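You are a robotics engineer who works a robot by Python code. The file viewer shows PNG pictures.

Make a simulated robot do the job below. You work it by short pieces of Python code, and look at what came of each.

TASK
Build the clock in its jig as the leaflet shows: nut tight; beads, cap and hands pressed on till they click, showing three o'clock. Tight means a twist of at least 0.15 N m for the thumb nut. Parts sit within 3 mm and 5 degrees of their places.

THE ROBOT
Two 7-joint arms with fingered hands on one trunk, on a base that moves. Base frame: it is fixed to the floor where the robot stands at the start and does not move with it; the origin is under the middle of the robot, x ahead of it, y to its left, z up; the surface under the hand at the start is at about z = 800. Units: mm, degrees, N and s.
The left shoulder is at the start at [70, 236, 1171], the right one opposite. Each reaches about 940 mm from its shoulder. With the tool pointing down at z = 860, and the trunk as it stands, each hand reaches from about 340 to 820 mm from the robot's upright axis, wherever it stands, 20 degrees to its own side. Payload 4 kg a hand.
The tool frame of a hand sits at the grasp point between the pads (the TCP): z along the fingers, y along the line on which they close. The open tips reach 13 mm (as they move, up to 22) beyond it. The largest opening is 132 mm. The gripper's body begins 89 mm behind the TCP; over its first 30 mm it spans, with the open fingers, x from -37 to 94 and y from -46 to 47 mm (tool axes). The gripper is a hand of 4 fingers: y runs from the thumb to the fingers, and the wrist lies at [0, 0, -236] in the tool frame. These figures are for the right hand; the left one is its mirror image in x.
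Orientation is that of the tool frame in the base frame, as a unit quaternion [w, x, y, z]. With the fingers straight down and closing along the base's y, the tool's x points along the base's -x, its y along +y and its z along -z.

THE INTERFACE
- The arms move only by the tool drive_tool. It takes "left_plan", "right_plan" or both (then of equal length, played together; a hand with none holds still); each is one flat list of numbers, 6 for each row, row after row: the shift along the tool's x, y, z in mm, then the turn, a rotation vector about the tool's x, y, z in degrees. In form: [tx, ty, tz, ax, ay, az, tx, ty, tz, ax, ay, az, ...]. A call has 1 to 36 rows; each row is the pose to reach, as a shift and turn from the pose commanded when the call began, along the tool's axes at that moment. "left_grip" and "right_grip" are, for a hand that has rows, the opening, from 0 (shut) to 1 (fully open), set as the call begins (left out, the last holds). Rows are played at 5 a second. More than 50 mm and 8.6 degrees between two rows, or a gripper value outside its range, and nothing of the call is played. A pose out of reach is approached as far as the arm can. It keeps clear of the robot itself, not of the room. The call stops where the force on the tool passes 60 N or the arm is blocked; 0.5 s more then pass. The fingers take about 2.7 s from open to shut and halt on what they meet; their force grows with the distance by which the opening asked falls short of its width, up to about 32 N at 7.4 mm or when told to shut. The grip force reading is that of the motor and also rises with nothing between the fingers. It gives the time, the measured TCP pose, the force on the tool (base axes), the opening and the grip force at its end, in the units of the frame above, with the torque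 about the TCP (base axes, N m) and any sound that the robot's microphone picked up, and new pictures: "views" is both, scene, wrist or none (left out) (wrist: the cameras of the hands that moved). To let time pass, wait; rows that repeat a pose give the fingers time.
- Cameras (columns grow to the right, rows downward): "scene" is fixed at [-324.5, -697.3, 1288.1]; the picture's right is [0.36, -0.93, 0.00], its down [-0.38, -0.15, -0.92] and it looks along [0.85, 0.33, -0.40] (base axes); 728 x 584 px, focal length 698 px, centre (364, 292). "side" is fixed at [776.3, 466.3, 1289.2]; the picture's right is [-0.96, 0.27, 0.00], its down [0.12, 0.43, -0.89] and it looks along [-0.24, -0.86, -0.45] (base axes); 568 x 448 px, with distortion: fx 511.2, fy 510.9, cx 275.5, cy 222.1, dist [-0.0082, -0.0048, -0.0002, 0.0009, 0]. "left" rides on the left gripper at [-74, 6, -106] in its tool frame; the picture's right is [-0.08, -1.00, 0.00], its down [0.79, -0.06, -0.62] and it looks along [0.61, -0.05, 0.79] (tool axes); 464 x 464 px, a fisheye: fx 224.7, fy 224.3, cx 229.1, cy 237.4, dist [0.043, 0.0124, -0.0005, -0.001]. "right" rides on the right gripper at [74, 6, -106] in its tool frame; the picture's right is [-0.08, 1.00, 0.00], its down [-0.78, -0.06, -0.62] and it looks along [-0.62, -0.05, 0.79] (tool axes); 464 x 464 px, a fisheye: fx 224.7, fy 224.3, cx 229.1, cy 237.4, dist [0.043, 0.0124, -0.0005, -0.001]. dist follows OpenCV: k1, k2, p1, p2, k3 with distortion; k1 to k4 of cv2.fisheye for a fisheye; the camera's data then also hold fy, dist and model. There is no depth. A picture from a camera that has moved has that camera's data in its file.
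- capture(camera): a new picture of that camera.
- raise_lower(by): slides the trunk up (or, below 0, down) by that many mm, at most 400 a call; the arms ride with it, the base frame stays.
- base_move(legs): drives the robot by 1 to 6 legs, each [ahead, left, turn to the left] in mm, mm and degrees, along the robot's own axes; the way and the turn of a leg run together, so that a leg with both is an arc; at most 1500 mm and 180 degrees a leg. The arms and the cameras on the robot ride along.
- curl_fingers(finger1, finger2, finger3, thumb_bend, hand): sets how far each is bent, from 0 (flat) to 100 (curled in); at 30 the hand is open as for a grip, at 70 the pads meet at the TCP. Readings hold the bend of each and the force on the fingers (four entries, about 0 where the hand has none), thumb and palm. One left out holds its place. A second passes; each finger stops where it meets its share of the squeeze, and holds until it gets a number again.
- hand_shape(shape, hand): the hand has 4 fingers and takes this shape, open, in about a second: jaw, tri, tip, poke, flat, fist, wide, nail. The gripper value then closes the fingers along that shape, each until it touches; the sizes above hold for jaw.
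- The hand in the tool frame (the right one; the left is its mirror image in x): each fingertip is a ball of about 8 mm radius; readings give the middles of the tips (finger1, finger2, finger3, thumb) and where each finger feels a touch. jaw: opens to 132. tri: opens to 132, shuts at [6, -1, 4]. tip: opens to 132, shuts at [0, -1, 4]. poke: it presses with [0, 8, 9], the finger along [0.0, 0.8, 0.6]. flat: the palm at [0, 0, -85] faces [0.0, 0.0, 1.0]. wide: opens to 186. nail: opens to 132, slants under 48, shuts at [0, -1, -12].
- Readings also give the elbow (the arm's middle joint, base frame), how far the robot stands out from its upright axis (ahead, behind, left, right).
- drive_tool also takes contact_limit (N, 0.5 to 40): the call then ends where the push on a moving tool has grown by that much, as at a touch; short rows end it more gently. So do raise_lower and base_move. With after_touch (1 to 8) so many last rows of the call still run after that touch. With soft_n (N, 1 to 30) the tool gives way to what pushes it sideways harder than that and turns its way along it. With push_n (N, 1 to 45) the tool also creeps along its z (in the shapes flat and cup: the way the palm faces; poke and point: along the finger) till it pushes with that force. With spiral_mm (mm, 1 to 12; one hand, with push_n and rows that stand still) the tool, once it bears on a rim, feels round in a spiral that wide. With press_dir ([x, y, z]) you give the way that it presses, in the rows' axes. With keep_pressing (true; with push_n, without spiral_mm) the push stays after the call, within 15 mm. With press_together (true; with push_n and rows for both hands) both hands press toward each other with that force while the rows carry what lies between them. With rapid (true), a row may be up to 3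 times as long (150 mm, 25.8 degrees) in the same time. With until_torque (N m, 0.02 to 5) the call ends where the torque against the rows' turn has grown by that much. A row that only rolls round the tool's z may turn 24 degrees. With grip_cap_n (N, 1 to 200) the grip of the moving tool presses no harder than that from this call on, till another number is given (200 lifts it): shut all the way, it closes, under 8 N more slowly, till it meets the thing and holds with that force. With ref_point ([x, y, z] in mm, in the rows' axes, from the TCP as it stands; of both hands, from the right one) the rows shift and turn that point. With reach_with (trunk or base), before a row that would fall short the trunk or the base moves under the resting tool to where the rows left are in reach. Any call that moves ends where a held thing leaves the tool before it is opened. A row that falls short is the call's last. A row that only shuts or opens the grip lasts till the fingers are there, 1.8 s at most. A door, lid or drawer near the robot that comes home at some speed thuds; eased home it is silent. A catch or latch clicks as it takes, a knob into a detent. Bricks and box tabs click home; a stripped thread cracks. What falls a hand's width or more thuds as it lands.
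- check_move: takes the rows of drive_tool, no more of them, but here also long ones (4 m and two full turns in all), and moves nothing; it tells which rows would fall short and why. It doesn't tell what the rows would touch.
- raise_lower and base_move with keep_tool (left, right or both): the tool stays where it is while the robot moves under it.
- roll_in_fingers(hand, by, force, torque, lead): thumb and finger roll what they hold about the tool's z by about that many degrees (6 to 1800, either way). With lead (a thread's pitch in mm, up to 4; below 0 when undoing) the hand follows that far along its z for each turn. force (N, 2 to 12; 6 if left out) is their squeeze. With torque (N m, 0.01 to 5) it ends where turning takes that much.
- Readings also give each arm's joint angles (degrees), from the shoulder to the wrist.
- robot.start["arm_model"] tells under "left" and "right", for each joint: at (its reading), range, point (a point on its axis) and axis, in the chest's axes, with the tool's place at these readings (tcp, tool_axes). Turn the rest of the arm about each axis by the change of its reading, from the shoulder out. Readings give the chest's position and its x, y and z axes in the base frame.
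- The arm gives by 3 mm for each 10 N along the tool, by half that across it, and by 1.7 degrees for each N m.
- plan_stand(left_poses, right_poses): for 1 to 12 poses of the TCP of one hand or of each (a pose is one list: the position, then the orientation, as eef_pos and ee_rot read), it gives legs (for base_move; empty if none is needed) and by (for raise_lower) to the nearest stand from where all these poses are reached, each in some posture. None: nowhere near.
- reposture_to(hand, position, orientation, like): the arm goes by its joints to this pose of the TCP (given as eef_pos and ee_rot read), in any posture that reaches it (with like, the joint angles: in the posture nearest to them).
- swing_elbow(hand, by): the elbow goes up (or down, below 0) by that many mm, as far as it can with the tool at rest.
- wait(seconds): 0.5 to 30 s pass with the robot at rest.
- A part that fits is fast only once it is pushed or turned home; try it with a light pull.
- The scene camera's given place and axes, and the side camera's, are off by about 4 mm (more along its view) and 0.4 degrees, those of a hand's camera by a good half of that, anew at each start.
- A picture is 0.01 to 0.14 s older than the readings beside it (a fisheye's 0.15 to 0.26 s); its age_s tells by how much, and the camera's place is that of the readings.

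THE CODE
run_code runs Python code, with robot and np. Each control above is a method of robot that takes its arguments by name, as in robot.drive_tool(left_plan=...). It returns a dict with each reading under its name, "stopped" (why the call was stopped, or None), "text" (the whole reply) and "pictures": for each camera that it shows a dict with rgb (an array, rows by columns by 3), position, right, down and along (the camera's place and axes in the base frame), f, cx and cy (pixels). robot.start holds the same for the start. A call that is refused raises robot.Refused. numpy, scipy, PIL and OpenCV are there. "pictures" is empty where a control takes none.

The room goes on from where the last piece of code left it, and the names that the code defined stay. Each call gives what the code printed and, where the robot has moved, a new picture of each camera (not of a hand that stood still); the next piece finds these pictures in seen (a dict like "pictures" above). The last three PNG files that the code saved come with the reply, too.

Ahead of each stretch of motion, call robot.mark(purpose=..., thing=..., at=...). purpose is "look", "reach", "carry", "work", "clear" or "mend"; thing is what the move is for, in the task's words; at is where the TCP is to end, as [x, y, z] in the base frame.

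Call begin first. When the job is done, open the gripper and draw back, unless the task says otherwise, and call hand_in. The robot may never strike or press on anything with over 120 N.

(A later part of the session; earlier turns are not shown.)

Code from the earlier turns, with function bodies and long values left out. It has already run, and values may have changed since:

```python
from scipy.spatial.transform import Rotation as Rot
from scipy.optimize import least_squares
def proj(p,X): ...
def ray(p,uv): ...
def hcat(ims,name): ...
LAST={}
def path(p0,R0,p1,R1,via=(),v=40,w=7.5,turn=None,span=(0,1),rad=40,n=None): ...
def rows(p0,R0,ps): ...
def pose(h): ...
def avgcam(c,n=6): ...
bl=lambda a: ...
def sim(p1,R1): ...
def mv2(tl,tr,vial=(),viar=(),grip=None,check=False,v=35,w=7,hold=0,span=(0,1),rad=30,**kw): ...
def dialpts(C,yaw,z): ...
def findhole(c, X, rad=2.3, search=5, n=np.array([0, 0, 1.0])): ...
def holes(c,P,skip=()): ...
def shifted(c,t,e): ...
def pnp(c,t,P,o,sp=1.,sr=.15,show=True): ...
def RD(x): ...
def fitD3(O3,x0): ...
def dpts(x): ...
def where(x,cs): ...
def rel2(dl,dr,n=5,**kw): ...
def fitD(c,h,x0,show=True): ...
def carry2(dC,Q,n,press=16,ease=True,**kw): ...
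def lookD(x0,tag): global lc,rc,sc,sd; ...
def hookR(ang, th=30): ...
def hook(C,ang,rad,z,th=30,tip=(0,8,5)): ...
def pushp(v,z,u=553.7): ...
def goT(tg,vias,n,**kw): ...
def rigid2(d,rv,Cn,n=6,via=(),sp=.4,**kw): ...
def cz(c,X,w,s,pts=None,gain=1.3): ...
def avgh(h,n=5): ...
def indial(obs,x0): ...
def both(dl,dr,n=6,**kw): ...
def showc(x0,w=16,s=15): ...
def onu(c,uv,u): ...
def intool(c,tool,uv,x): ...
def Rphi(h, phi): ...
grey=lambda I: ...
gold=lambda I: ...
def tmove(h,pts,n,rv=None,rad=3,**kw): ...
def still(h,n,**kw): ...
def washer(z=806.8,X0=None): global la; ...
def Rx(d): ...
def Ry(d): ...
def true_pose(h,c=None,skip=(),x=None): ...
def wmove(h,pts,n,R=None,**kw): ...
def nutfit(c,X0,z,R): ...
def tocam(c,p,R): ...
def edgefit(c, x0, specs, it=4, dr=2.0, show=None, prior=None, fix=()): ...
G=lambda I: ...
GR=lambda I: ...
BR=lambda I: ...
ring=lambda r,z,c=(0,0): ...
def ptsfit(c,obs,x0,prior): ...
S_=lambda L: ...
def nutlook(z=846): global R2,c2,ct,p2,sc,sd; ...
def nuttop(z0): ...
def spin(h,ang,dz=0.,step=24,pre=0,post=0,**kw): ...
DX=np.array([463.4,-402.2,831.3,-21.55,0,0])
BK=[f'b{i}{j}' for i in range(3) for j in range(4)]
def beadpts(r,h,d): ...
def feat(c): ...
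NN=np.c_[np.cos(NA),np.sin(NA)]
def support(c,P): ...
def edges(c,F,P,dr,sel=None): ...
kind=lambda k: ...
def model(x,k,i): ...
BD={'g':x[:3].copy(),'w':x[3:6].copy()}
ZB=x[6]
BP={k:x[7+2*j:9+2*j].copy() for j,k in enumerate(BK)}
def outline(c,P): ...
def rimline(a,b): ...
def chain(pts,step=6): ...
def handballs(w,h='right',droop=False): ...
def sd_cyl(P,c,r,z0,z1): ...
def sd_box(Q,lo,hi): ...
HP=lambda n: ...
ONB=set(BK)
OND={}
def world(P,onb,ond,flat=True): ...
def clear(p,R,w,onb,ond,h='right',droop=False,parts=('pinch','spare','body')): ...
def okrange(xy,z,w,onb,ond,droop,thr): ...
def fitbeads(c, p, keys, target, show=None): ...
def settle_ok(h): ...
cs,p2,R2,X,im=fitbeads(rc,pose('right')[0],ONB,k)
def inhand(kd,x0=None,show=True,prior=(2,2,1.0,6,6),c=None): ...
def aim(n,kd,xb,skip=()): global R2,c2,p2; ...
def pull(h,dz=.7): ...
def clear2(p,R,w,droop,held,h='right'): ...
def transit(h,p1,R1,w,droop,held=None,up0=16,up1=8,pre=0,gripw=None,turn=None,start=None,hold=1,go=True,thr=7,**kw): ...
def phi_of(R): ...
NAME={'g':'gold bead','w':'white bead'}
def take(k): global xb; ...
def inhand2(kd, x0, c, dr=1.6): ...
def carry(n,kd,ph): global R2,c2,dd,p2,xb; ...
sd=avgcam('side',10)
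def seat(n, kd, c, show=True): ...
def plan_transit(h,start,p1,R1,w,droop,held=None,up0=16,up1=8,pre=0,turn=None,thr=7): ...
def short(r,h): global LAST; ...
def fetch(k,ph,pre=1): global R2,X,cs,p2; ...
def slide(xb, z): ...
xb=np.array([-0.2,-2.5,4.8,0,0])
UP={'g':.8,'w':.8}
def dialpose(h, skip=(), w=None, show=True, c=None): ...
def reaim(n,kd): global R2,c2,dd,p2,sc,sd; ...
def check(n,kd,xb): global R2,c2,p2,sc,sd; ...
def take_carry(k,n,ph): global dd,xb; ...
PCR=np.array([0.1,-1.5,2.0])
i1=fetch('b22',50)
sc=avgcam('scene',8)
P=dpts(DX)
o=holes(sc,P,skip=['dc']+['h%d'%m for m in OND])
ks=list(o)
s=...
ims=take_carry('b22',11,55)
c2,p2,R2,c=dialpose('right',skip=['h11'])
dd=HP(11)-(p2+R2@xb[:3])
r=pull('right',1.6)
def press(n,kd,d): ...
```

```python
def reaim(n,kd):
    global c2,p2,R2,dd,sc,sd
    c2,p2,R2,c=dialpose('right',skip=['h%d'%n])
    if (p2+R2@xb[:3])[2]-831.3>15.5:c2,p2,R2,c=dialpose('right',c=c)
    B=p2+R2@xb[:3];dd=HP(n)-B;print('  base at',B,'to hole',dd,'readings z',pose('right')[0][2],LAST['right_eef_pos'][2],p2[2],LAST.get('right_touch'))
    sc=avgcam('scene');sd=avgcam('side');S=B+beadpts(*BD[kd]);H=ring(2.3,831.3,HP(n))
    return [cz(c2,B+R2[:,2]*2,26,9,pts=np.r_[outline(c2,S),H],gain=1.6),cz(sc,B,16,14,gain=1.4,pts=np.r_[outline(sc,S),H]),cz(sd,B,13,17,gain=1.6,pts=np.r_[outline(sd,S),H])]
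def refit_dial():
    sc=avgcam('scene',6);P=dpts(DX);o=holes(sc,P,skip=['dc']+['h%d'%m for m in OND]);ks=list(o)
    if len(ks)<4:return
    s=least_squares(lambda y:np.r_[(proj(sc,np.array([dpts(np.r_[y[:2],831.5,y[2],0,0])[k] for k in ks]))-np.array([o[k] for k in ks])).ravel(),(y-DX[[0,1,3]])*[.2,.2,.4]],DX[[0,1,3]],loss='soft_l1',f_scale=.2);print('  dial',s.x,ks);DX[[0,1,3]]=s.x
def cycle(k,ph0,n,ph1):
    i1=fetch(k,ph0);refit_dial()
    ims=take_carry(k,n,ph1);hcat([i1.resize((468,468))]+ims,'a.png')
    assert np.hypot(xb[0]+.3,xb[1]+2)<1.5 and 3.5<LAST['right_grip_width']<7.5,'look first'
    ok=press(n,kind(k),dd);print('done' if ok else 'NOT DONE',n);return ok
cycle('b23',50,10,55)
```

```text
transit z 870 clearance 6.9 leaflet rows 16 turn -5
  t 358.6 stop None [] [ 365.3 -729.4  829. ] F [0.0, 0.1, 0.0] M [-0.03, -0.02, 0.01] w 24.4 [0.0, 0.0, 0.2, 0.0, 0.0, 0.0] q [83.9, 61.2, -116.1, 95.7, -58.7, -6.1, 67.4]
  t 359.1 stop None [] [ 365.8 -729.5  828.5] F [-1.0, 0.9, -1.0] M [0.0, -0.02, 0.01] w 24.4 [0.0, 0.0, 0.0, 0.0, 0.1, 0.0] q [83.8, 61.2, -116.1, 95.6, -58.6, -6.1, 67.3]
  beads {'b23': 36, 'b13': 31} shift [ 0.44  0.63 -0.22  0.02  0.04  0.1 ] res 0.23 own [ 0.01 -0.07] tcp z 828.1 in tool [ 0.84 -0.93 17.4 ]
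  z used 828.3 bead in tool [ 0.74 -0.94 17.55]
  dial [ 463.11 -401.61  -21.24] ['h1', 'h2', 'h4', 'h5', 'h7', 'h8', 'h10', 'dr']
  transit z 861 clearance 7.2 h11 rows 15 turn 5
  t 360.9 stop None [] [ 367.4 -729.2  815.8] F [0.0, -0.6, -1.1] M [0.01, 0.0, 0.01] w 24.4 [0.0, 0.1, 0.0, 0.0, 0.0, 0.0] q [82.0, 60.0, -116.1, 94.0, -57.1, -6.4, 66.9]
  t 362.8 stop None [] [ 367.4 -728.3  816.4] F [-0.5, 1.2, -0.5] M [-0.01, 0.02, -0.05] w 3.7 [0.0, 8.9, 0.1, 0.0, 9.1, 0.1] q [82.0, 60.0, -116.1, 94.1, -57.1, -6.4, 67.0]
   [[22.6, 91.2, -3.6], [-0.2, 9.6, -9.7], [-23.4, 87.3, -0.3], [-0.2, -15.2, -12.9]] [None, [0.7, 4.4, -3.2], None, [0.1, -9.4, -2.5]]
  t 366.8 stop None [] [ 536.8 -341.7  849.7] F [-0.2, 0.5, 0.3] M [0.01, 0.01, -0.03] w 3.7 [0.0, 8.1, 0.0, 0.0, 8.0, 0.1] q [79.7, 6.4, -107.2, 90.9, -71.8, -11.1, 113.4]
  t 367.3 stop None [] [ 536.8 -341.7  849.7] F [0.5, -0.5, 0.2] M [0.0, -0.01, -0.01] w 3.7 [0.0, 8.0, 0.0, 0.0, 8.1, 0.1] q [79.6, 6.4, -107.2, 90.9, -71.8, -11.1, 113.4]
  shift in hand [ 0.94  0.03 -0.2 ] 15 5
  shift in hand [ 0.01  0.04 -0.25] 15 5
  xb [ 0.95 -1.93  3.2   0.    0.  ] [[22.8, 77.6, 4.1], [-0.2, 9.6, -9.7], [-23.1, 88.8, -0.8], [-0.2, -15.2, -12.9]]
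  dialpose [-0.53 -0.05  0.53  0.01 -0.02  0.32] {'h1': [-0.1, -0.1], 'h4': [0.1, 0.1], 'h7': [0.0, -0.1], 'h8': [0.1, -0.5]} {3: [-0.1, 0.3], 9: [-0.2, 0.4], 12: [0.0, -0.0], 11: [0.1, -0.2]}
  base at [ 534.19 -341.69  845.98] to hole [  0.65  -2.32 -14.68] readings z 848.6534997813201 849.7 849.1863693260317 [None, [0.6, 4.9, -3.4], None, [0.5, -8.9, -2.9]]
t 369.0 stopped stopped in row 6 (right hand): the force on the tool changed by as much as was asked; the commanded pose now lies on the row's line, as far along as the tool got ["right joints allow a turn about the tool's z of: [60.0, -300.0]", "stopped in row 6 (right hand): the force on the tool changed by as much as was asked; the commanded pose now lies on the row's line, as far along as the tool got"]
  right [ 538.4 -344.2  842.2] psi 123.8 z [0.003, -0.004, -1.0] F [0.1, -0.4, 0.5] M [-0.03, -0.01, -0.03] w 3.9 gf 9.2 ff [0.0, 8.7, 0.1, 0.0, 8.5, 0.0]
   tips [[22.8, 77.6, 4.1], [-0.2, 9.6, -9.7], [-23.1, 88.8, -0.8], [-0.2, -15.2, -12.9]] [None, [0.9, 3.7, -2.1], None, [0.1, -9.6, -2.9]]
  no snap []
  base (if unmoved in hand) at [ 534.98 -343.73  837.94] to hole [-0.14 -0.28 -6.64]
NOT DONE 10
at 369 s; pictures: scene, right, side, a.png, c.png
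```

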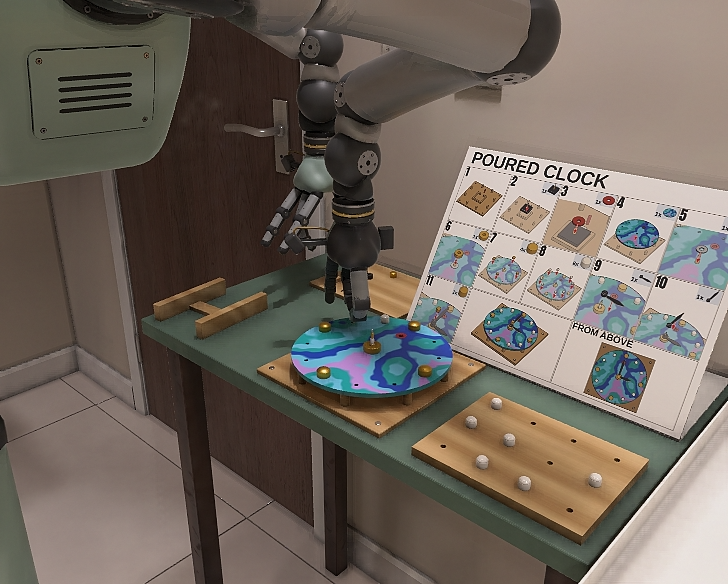

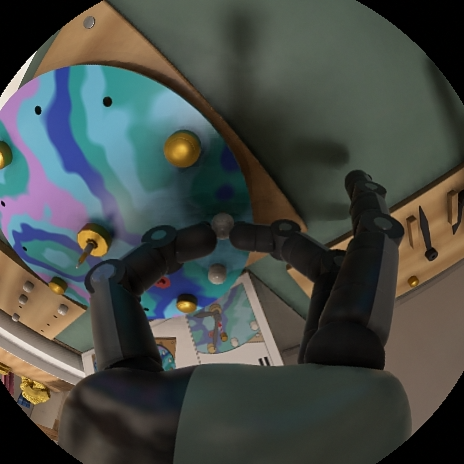

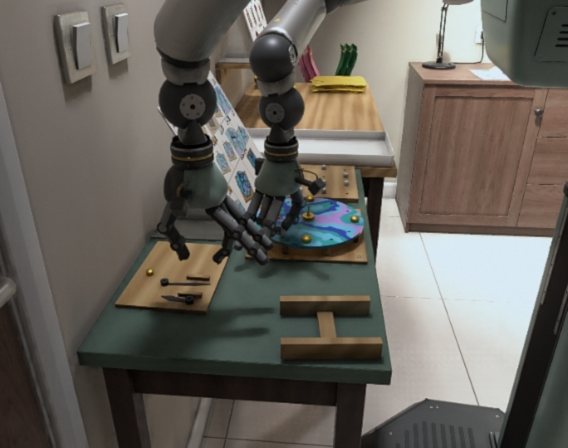

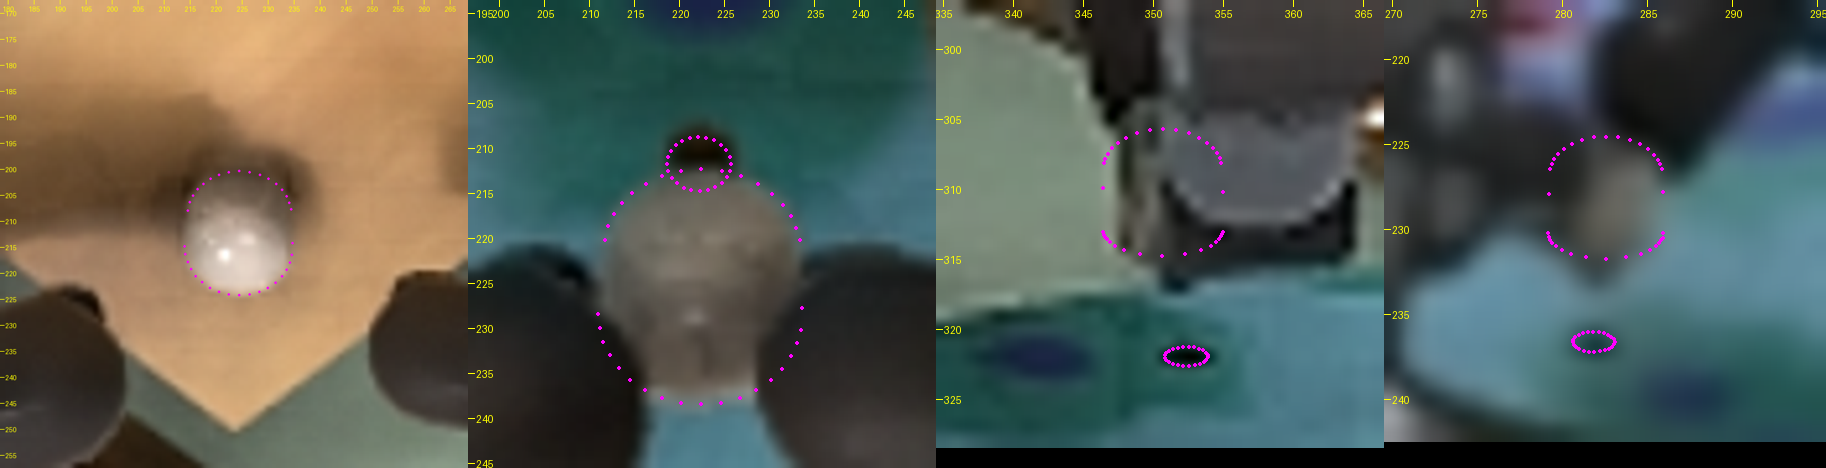

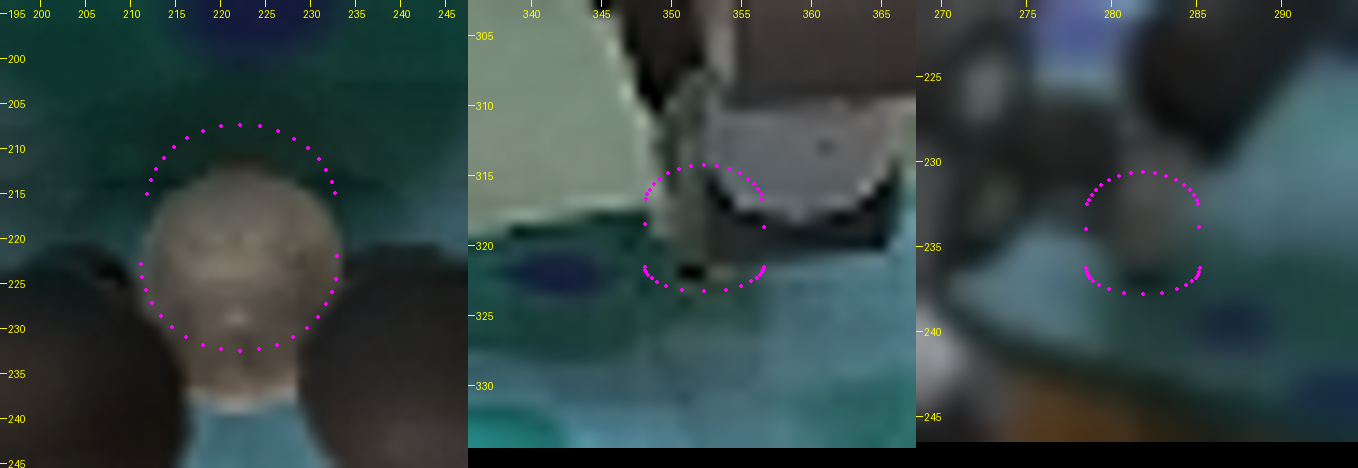

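```python
c=avgh('right',3);s=inhand2('w',xb,c);xb[:2]+=s[:2];print(xb)
xb=slide(xb,5.2);c2,p2,R2,c=dialpose('right',skip=['h10']);dd=HP(10)-(p2+R2@xb[:3]);print(xb,dd)
def repress(n,kd,d):
    robot.mark(purpose='mend',thing=NAME[kd],at=(p2+d).round(1).tolist())
    r=wmove('right',[(0,0,.8),d*[1,1,0]+[0,0,.8],d+[0,0,-3.]],8,R=R2,rad=.5,contact_limit=3.5)
    snap='heard' in r['text'];print('  SNAP' if snap else '  no snap')
    if snap:
        robot.mark(purpose='work',thing=NAME[kd],at=(p2+d).round(1).tolist())
        r=pull('right',.9 if r['stopped'] else 2.8);f=r['right_mean force'][2]
        if f>-.6 and 'heard' not in r['text']:r=pull('right',min(2,.8+.5*max(f,0)));f=r['right_mean force'][2]
        if f<-.6 and 'heard' not in r['text']:OND[n]=kd
    check(n,kd,xb);return n in OND
print(repress(10,'w',dd))
```

```text
shift in hand [-0.12  0.   -0.4 ] 15 5
[ 0.83 -1.93  3.2   0.    0.  ]
  dialpose [-1.05  0.88 -0.2   0.02  0.05  0.24] {'h4': [0.2, 0.1], 'h7': [0.1, -0.2], 'h8': [-0.0, -0.5]} {3: [-0.1, 0.2], 9: [-0.3, 0.5], 12: [-0.0, 0.1], 11: [0.0, -0.1]}
[-0.58 -2.08  5.2   0.    0.  ] [-0.87  1.08 -4.65]
t 371.4 stopped stopped in row 8 (right hand): the force on the tool changed by as much as was asked; the commanded pose now lies on the row's line, as far along as the tool got ["right joints allow a turn about the tool's z of: [60.0, -300.0]", 'heard: snap', "stopped in row 8 (right hand): the force on the tool changed by as much as was asked; the commanded pose now lies on the row's line, as far along as the tool got"]
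  right [ 536.5 -343.8  837.8] psi 123.8 z [0.003, -0.004, -1.0] F [1.8, 2.3, -0.2] M [0.02, 0.03, -0.01] w 3.9 gf 8.5 ff [0.0, 9.6, 0.1, 0.1, 7.7, 0.0]
   tips [[22.8, 77.6, 4.1], [-0.2, 9.6, -9.7], [-23.1, 88.8, -0.8], [-0.2, -15.2, -12.9]] [None, [1.7, 3.5, -3.4], None, [-0.6, -8.8, -3.4]]
  SNAP
t 372.2 stopped None ["right joints allow a turn about the tool's z of: [60.0, -300.0]"]
  right [ 536.4 -343.8  837.8] psi 123.7 z [0.003, -0.004, -1.0] F [1.9, 1.8, 0.3] M [0.02, 0.01, 0.02] w 3.9 gf 8.7 ff [0.0, 10.1, 0.1, 0.1, 7.8, 0.0]
   mean force [2.02, 1.21, 0.21] [None, [0.0, 5.0, -3.1], None, [0.0, -8.8, -3.4]]
t 373.1 stopped None ["right joints allow a turn about the tool's z of: [60.0, -300.0]"]
  right [ 536.8 -342.6  838.1] psi 123.7 z [-0.0, -0.004, -1.0] F [-0.2, 1.5, -1.0] M [0.02, 0.0, -0.01] w 3.6 gf 9.1 ff [0.0, 8.7, 0.1, 0.0, 8.5, 0.1]
   mean force [0.86, 1.02, -1.78] [None, [1.5, 4.1, -3.0], None, [-0.2, -8.3, -2.5]]
  base (if unmoved in hand) at [ 534.92 -344.05  830.98] to hole [-0.07  0.04  0.32]
True
at 373 s; pictures: scene, right, side, c.png
```

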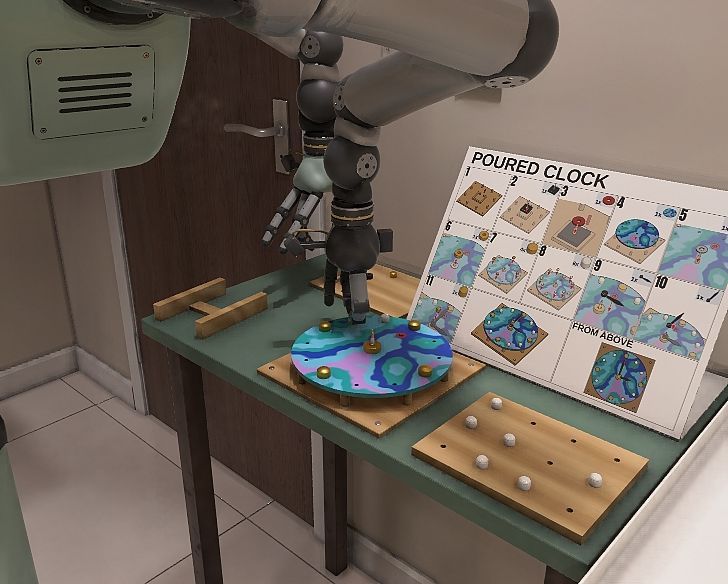

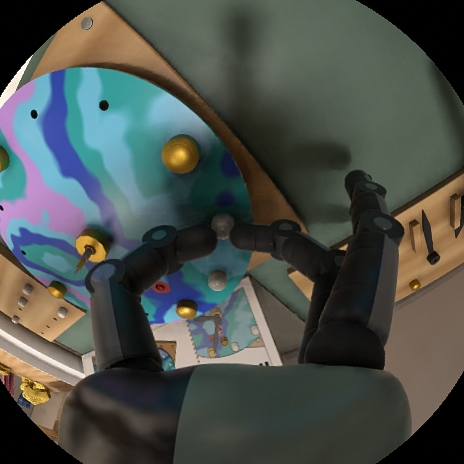

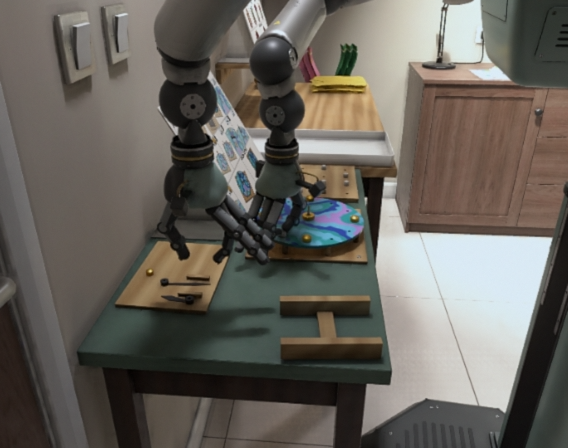

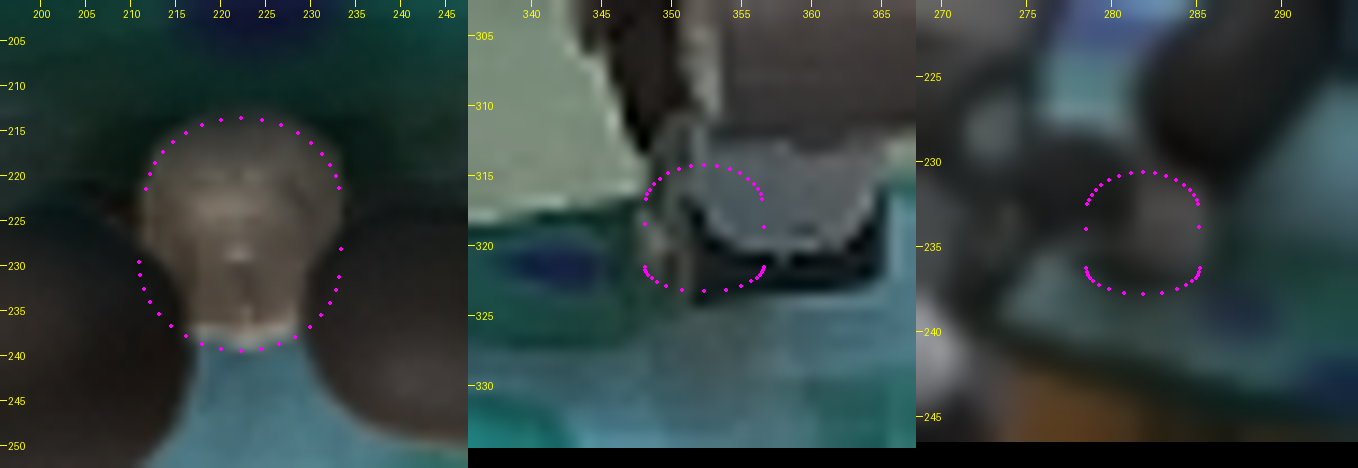

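```python
def fitbeads(c,p,keys,target):
    F=feat(c);e=np.zeros(6);R=pose('right')[1]
    H=np.concatenate(list(handballs(LAST['right_grip_width']).values())[:2]);HB=p+H[:,:3]@R.T
    def free(X,c,m=2.):
        d=X-c['position'];L=np.linalg.norm(d);d=d/L;v=HB-c['position'];t=v@d
        return not np.any((np.linalg.norm(v-t[:,None]*d,axis=1)<H[:,3]+m)&(t<L))
    Pm={k:beadpts(*BD[kind(k)])+np.r_[BP[k],ZB] for k in keys}
    def inview(k):
        q=proj(c,np.r_[BP[k],815])[0];return np.hypot(q[0]-230,q[1]-235)<245 and 12<q[0]<452 and 12<q[1]<345
    ks=[k for k in keys if inview(k)];ho={}
    for k in BK:
        if k in keys or not inview(k) or not free(np.r_[BP[k],ZB],c,6):continue
        u=findhole(c,np.r_[BP[k],ZB],2.9,search=4)
        if u is not None:ho[k]=u
    for dr in(5,3,2):
        cs=shifted(c,p,e);E={}
        for k in ks:
            L=np.linalg.norm(np.r_[BP[k],815]-cs['position'])
            E[k]=edges(cs,F,Pm[k],dr,sel=lambda n,pt:free(cs['position']+L*ray(cs,pt+n*2),cs))
        def f(e):
            cs=shifted(c,p,e);r=[(support(cs,Pm[k])[0]-o)[~np.isnan(o)]/1.2 for k,o in E.items()]
            r+=[(proj(cs,np.r_[BP[k],ZB])[0]-u)/.4 for k,u in ho.items()]
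            return np.concatenate(r+[e[:3]/1.2,e[3:]/[.1,.1,.4]])
        s=least_squares(f,e,loss='soft_l1');e=s.x
    cs=shifted(c,p,e);o=E[target];ok=~np.isnan(o)
    s2=least_squares(lambda d:np.r_[(support(cs,Pm[target]+np.r_[d,0])[0]-o)[ok]/.3,d/1.],np.zeros(2),loss='cauchy')
    p2=p+e[:3];R2=Rot.from_rotvec(np.radians(e[3:])).as_matrix()@R;X=np.r_[BP[target]+s2.x,ZB]
    print('  beads',{k:int((~np.isnan(o)).sum()) for k,o in E.items()},'holes',{k:(u-proj(cs,np.r_[BP[k],ZB])[0]).round(1).tolist() for k,u in ho.items()},'shift',e,'own',s2.x,'tcp z %.1f'%p2[2])
    return cs,p2,R2,X,cz(cs,X+[0,0,5],45,8,pts=outline(cs,Pm[target]+np.r_[s2.x,0]),gain=1.4)
def depthfix(xb,w):
    zw=float(np.clip(3.0+(5.4-w)*1.2,2.2,5.3));zs=np.arange(1.5,6.5,.05)
    z=zs[np.argmin([((z-zw)/.6)**2+((slide(xb,z)[0]+.3)/.6)**2 for z in zs])];return slide(xb,z)
def cycle(k,ph0,n,ph1):
    global xb,dd
    i1=fetch(k,ph0);refit_dial()
    ims=take_carry(k,n,ph1);hcat([i1.resize((468,468))]+ims,'a.png')
    xb=depthfix(xb,LAST['right_grip_width']);dd=HP(n)-(p2+R2@xb[:3]);print('  final xb',xb,dd)
    assert np.hypot(xb[0]+.3,xb[1]+2)<1.5 and 3.2<LAST['right_grip_width']<7.5,'look first'
    ok=press(n,kind(k),dd);print('done' if ok else 'NOT DONE',n);return ok
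for k in sorted(ONB):print(k,okrange(BP[k],812.8,25,ONB-{k},OND,False,4))
cycle('b13',146,8,140)
```

```text
b01 [[-20, 8], [20, 32], [44, 72], [112, 164], [196, 260], [296, 300]]
b02 [[-20, 40], [60, 68], [100, 228]]
b10 [[-20, 28], [132, 164], [196, 220], [240, 248], [264, 264], [280, 308]]
b11 [[-20, -16], [16, 84], [100, 244], [296, 308]]
b13 [[-8, 64], [116, 120], [140, 188]]
b20 [[40, 44], [152, 188], [200, 212], [224, 308]]
  transit z 868 clearance 8.5 shaft rows 17 turn 91
  t 378.8 stop None [] [ 312.4 -709.9  828.9] F [0.3, 0.1, 0.4] M [-0.01, 0.03, 0.0] w 24.5 [0.0, 0.0, 0.0, 0.0, 0.0, 0.0] q [87.9, 68.1, -123.4, 105.8, -55.7, -10.0, -27.3]
  t 379.3 stop None [] [ 312.8 -709.9  829.1] F [0.5, -1.3, 0.5] M [0.01, -0.02, 0.01] w 24.5 [0.1, 0.0, 0.0, 0.0, 0.1, 0.0] q [87.8, 68.1, -123.3, 105.9, -55.7, -10.1, -27.2]
  beads {'b10': 13, 'b01': 0, 'b20': 36, 'b02': 29, 'b11': 36, 'b13': 36} holes {'b03': [0.0, -0.2], 'b21': [-0.3, -1.0], 'b22': [0.1, -1.0]} shift [ 1.11 -0.64 -1.23 -0.05  0.01  0.41] own [0.14 0.17] tcp z 826.2
  z used 827.2 bead in tool [-1.    0.18 16.52]
  dial [ 463.11 -401.73  -21.21] ['h1', 'h2', 'h4', 'h5', 'h7', 'h8', 'dr']
  transit z 861 clearance 6.5 h6 rows 15 turn -6
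  t 380.4 stop None [] [ 313.3 -706.5  813.8] F [0.3, -0.3, -0.3] M [0.03, 0.03, -0.03] w 24.5 [0.1, 0.1, 0.0, 0.0, 0.0, 0.0] q [85.7, 66.8, -123.5, 104.4, -53.6, -10.6, -27.4]
  t 382.3 stop None [] [ 313.3 -706.   814.3] F [-0.3, 0.3, 1.6] M [0.13, 0.07, 0.04] w 5.4 [0.1, 5.4, 1.5, 0.0, 5.2, 0.0] q [85.7, 66.8, -123.5, 104.4, -53.6, -10.3, -27.5]
   [[22.6, 88.5, -2.5], [0.3, 9.1, -11.6], [-23.8, 94.3, -4.5], [1.0, -14.1, -11.6]] [None, [2.9, 3.9, -3.7], [-23.1, 94.6, 1.9], [3.1, -8.9, -3.7]]
  t 385.9 stop None [] [ 450.6 -307.5  851.6] F [-0.3, -0.4, 0.3] M [-0.01, -0.02, 0.04] w 4.9 [0.1, 3.2, 0.1, 0.0, 3.2, 0.0] q [81.6, 6.2, -112.8, 108.2, -69.5, -15.4, 45.0]
  t 386.4 stop None [] [ 450.4 -307.7  851.7] F [0.1, -1.2, -0.1] M [0.02, 0.0, -0.03] w 4.9 [0.0, 3.2, 0.1, 0.0, 3.2, 0.0] q [81.6, 6.3, -112.8, 108.2, -69.6, -15.3, 45.2]
  shift in hand [ 1.26 -0.34 -0.41] 15 2
  shift in hand [ 0.06 -0.01 -0.45] 15 2
  xb [ 1.32 -2.35  3.2   0.    0.  ] [[24.4, 85.2, -0.9], [0.3, 9.1, -11.6], [-23.0, 85.7, -1.4], [-0.4, -13.3, -13.4]]
  dialpose [-0.32  0.1   0.81 -0.    0.07  0.04] {'h1': [-0.1, -0.0], 'h5': [0.3, 0.1], 'h7': [0.4, -0.1]} {6: [-0.4, 0.0], 12: [-0.1, 0.1]}
  dialpose [-0.39  0.09  0.61 -0.04  0.05  0.07] {'h1': [-0.1, -0.0], 'h5': [0.4, 0.1], 'h7': [0.4, -0.3], 'h8': [-0.0, 0.2]} {6: [-0.4, -0.0], 12: [-0.0, 0.1]}
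  base at [ 450.88 -310.88  847.8 ] to hole [ -1.82   0.06 -16.5 ] readings z 850.4007432507207 851.7 851.0081598075136 [None, [2.6, 3.0, -5.0], None, [3.4, -8.0, -4.5]]
  final xb [ 0.59 -2.44  4.25  0.    0.  ] [ -2.51  -0.21 -15.45]
t 388.8 stopped stopped in row 9 (right hand): the force on the tool changed by as much as was asked; the commanded pose now lies on the row's line, as far along as the tool got ["right joints allow a turn about the tool's z of: [130.0, -230.0]", 'heard: snap', "stopped in row 9 (right hand): the force on the tool changed by as much as was asked; the commanded pose now lies on the row's line, as far along as the tool got"]
  right [ 448.9 -307.6  835.2] psi 208.6 z [-0.0, 0.002, -1.0] F [1.9, 2.3, -1.5] M [-0.04, 0.05, -0.03] w 5.6 gf 5.3 ff [0.0, 4.5, 0.0, 0.0, 3.5, 0.0]
   tips [[22.7, 81.3, 0.9], [0.3, 9.1, -11.6], [-22.6, 83.4, 0.9], [-0.4, -13.3, -13.4]] [None, [1.6, 4.3, -4.0], None, [2.3, -9.0, -3.6]]
  SNAP ['heard: snap']
t 389.7 stopped None ["right joints allow a turn about the tool's z of: [130.0, -230.0]"]
  right [ 448.9 -307.9  836.2] psi 208.6 z [-0.0, 0.002, -1.0] F [1.4, 2.0, -0.7] M [-0.01, 0.01, 0.02] w 3.7 gf 8.8 ff [0.0, 7.8, 0.0, 0.0, 7.0, 0.0]
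   mean force [2.1, 1.79, -1.27] [None, [2.0, 3.0, -3.8], None, [1.6, -9.7, -2.9]]
  base (if unmoved in hand) at [ 449.72 -310.23  830.2 ] to hole [-0.67 -0.58  1.1 ]
done 8
at 390 s; pictures: scene, right, side, a.png, c.png
```

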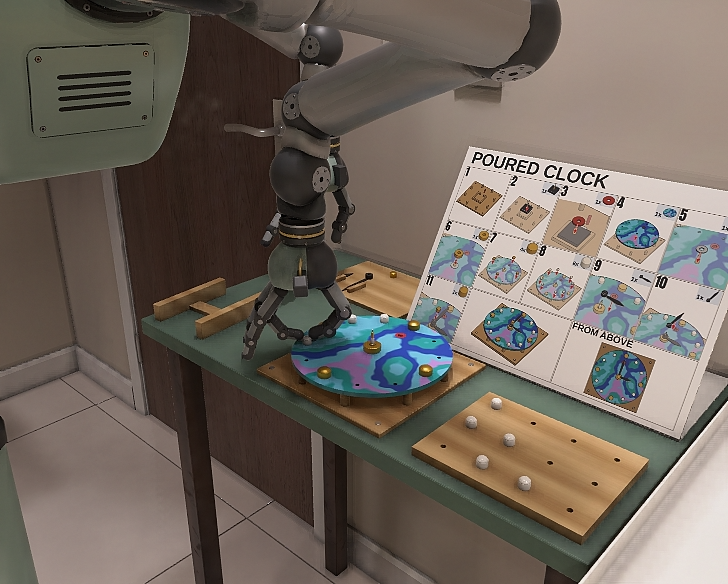

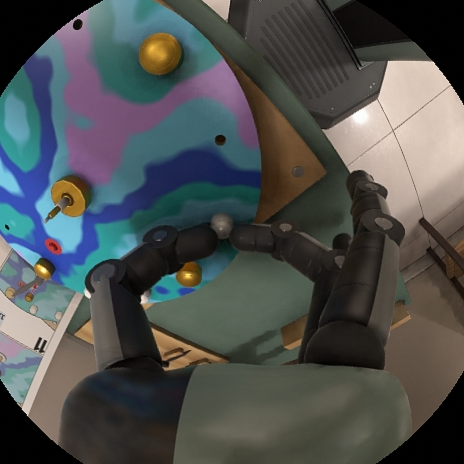

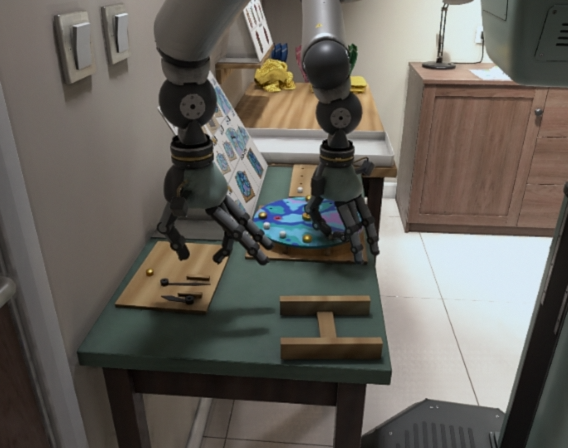

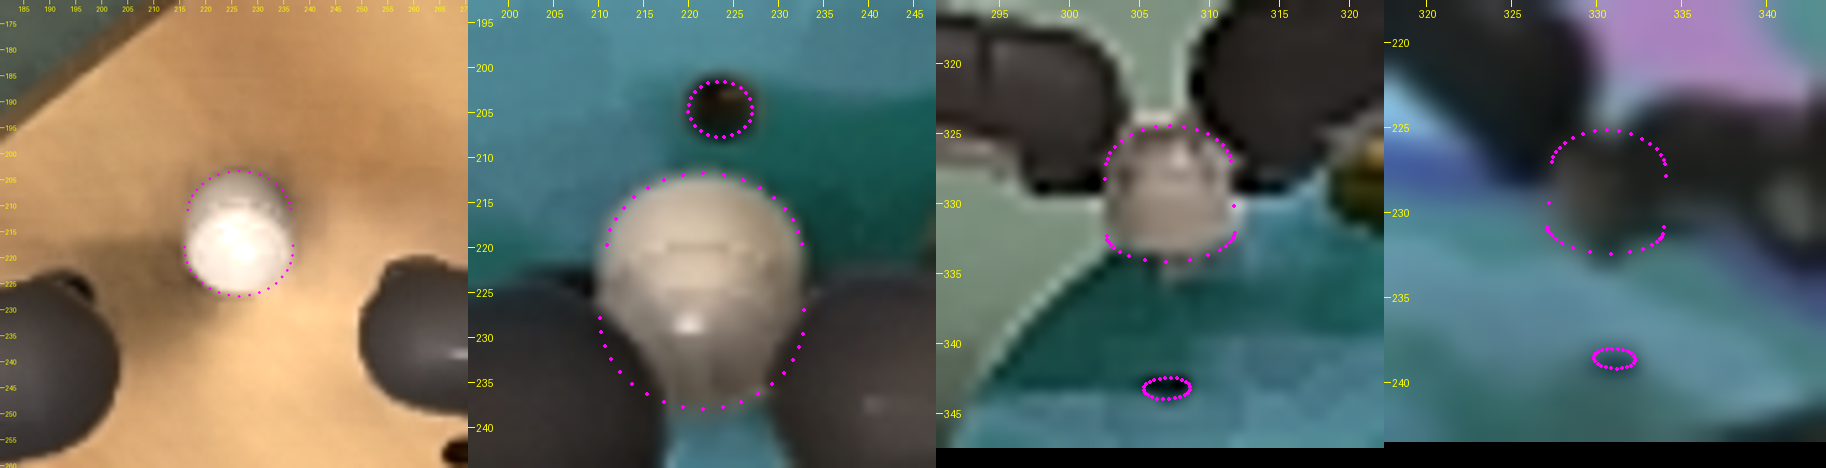

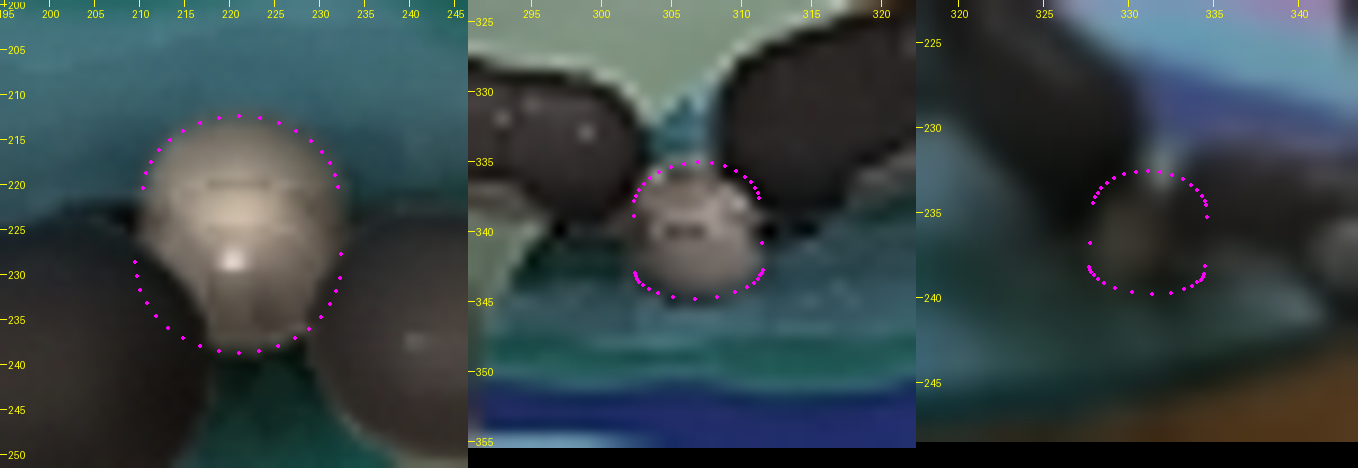

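```python
TCH=[]
def short(r,h):
    global LAST
    LAST=r;t=r.get(h+'_touch')
    if t and t[1] and t[3]:TCH.append((t[1][0]+t[3][0])/2)
    print('  t',r['t'],'stop',r['stopped'],[l for l in r['text'].split('\n') if 'heard' in l],np.array(r[h+'_eef_pos']),'F',r[h+'_ft_force'],'w',r[h+'_grip_width'],r[h+'_finger forces'],'q',r[h+'_joint angles']);return r
def depthfix(xb,w):
    zw=float(np.clip(3.0+(5.4-w)*1.2,2.2,5.3));zs=np.arange(1.5,6.5,.05);xt=.6*np.mean(TCH[-3:])-.7
    z=zs[np.argmin([((z-zw)/.6)**2+((slide(xb,z)[0]-xt)/.55)**2 for z in zs])];print('  zw',zw,'xt',xt);return slide(xb,z)
def cycle(k,ph0,n,ph1):
    global xb,dd
    i1=fetch(k,ph0);refit_dial()
    ims=take_carry(k,n,ph1);hcat([i1.resize((468,468))]+ims,'a.png')
    xb=depthfix(xb,LAST['right_grip_width']);dd=HP(n)-(p2+R2@xb[:3]);print('  final xb',xb,dd)
    assert np.hypot(xb[0]-.1,xb[1]+2)<1.9 and 3.2<LAST['right_grip_width']<7.5,'look first'
    ok=press(n,kind(k),dd);print('done' if ok else 'NOT DONE',n);return ok
cycle('b02',160,7,160)
```

```text
transit z 855 clearance 6.3 shaft rows 15 turn 20
  t 394.4 stop None [] [ 278.8 -644.3  828.6] F [0.5, -0.3, -0.2] w 25.2 [0.0, 0.0, 0.0, 0.0, 0.0, 0.0] q [83.5, 71.0, -121.8, 118.1, -56.1, -18.7, -34.5]
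  t 394.9 stop None [] [ 278.9 -644.4  828.5] F [0.4, 0.7, -0.2] w 25.2 [0.1, 0.0, 0.1, 0.1, 0.0, 0.0] q [83.5, 70.9, -121.8, 118.1, -56.1, -18.8, -34.4]
  beads {'b10': 36, 'b01': 35, 'b20': 36, 'b02': 36, 'b11': 36} holes {'b00': [-0.1, -1.0], 'b03': [-0.1, -0.9], 'b13': [0.2, 0.0], 'b21': [0.3, -0.5], 'b23': [0.6, 0.1]} shift [ 0.62 -2.43 -1.23 -0.14  0.06  0.58] own [-0.16 -0.13] tcp z 827.5
  z used 828.0 bead in tool [-3.87  1.29 17.3 ]
  dial [ 463.33 -401.76  -20.6 ] ['h1', 'h2', 'h4', 'h5', 'h7']
  transit z 861 clearance 10.9 h6 rows 13 turn -1
  t 396.8 stop None [] [ 278.7 -639.3  814.6] F [-0.4, 0.3, -0.2] w 25.2 [0.0, 0.0, 0.0, 0.1, 0.0, 0.0] q [81.3, 69.4, -122.2, 117.0, -53.8, -19.9, -34.5]
  t 398.7 stop None [] [ 279.  -639.1  814.8] F [0.2, -0.7, 2.3] w 4.3 [0.0, 8.8, 0.0, 0.1, 9.0, 0.0] q [81.3, 69.4, -122.1, 117.0, -53.9, -19.9, -34.5]
   [[22.8, 89.4, -3.2], [0.7, 9.2, -10.1], [-22.6, 88.8, -1.5], [0.2, -14.9, -12.7]] [None, [2.4, 4.0, -3.8], None, [1.5, -9.5, -4.5]]
  t 402.3 stop None [] [ 407.1 -328.7  848.7] F [0.6, -0.5, -0.6] w 4.4 [0.0, 8.5, 0.0, 0.0, 8.4, 0.1] q [80.2, 11.3, -114.4, 116.3, -70.2, -20.3, 28.1]
  t 402.8 stop None [] [ 407.  -328.9  849.4] F [-0.1, 0.8, 0.4] w 4.4 [0.1, 8.5, 0.1, 0.1, 8.4, 0.1] q [80.2, 11.3, -114.3, 116.3, -70.3, -20.3, 28.3]
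  shift in hand [ 0.86 -0.22 -0.77] 15 5
  shift in hand [ 0.01 -0.01 -0.74] 15 5
  xb [ 0.87 -2.23  3.2   0.    0.  ] [[22.9, 77.2, 4.3], [0.7, 9.2, -10.1], [-22.6, 80.6, 3.1], [0.2, -14.9, -12.7]]
  dialpose [ 0.1  -0.88 -0.36  0.01 -0.07  0.14] {'h4': [0.0, 0.1], 'h5': [0.0, -0.3]} {6: [-0.1, 0.3], 9: [-0.1, -0.2], 12: [0.1, 0.1], 11: [-0.1, 0.0], 8: [0.2, -0.1]}
  base at [ 408.58 -331.46  844.92] to hole [ -3.65   0.78 -13.62] readings z 848.4775787236492 849.4 848.1160847560408 [None, [1.9, 4.4, -3.9], None, [1.0, -8.9, -3.2]]
  zw 4.2 xt 0.3500000000000001
  final xb [ 0.24 -2.3   4.1   0.    0.  ] [ -4.12   0.36 -12.72]
t 405.4 stopped stopped in row 9 (right hand): the force on the tool changed by as much as was asked; the commanded pose now lies on the row's line, as far along as the tool got ["right joints allow a turn about the tool's z of: [150.0, -210.0]", 'heard: snap', "stopped in row 9 (right hand): the force on the tool changed by as much as was asked; the commanded pose now lies on the row's line, as far along as the tool got"]
  right [ 403.4 -327.3  836.2] psi 228.2 z [0.002, 0.001, -1.0] F [0.4, 0.0, -0.8] M [-0.01, -0.01, -0.01] w 4.4 gf 8.6 ff [0.0, 8.8, 0.0, 0.0, 8.3, 0.0]
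   tips [[22.9, 77.2, 4.3], [0.7, 9.2, -10.1], [-22.6, 80.6, 3.1], [0.2, -14.9, -12.7]] [None, [0.9, 3.9, -3.8], None, [1.4, -9.2, -3.6]]
  SNAP ['heard: snap']
t 406.2 stopped None ["right joints allow a turn about the tool's z of: [150.0, -210.0]"]
  right [ 403.2 -327.3  836.4] psi 228.2 z [0.002, 0.001, -1.0] F [2.5, -1.3, -0.3] M [0.0, -0.01, -0.01] w 4.0 gf 9.5 ff [0.0, 7.9, 0.0, 0.0, 10.1, 0.0]
   mean force [2.49, -0.43, -0.29] [None, [1.4, 4.6, -3.5], None, [1.6, -8.8, -2.9]]
t 407.1 stopped None ["right joints allow a turn about the tool's z of: [150.0, -210.0]"]
  right [ 403.3 -326.8  835.7] psi 228.2 z [0.002, 0.001, -1.0] F [4.0, -0.7, -1.3] M [0.0, 0.03, 0.03] w 3.7 gf 8.7 ff [0.1, 7.3, 0.0, 0.1, 10.1, 0.0]
   mean force [2.97, -0.42, -2.19] [None, [0.9, 4.2, -3.4], None, [0.9, -9.4, -3.1]]
  base (if unmoved in hand) at [ 404.59 -330.45  831.2 ] to hole [ 0.34 -0.22  0.1 ]
done 7
at 407 s; pictures: scene, right, side, a.png, c.png
```

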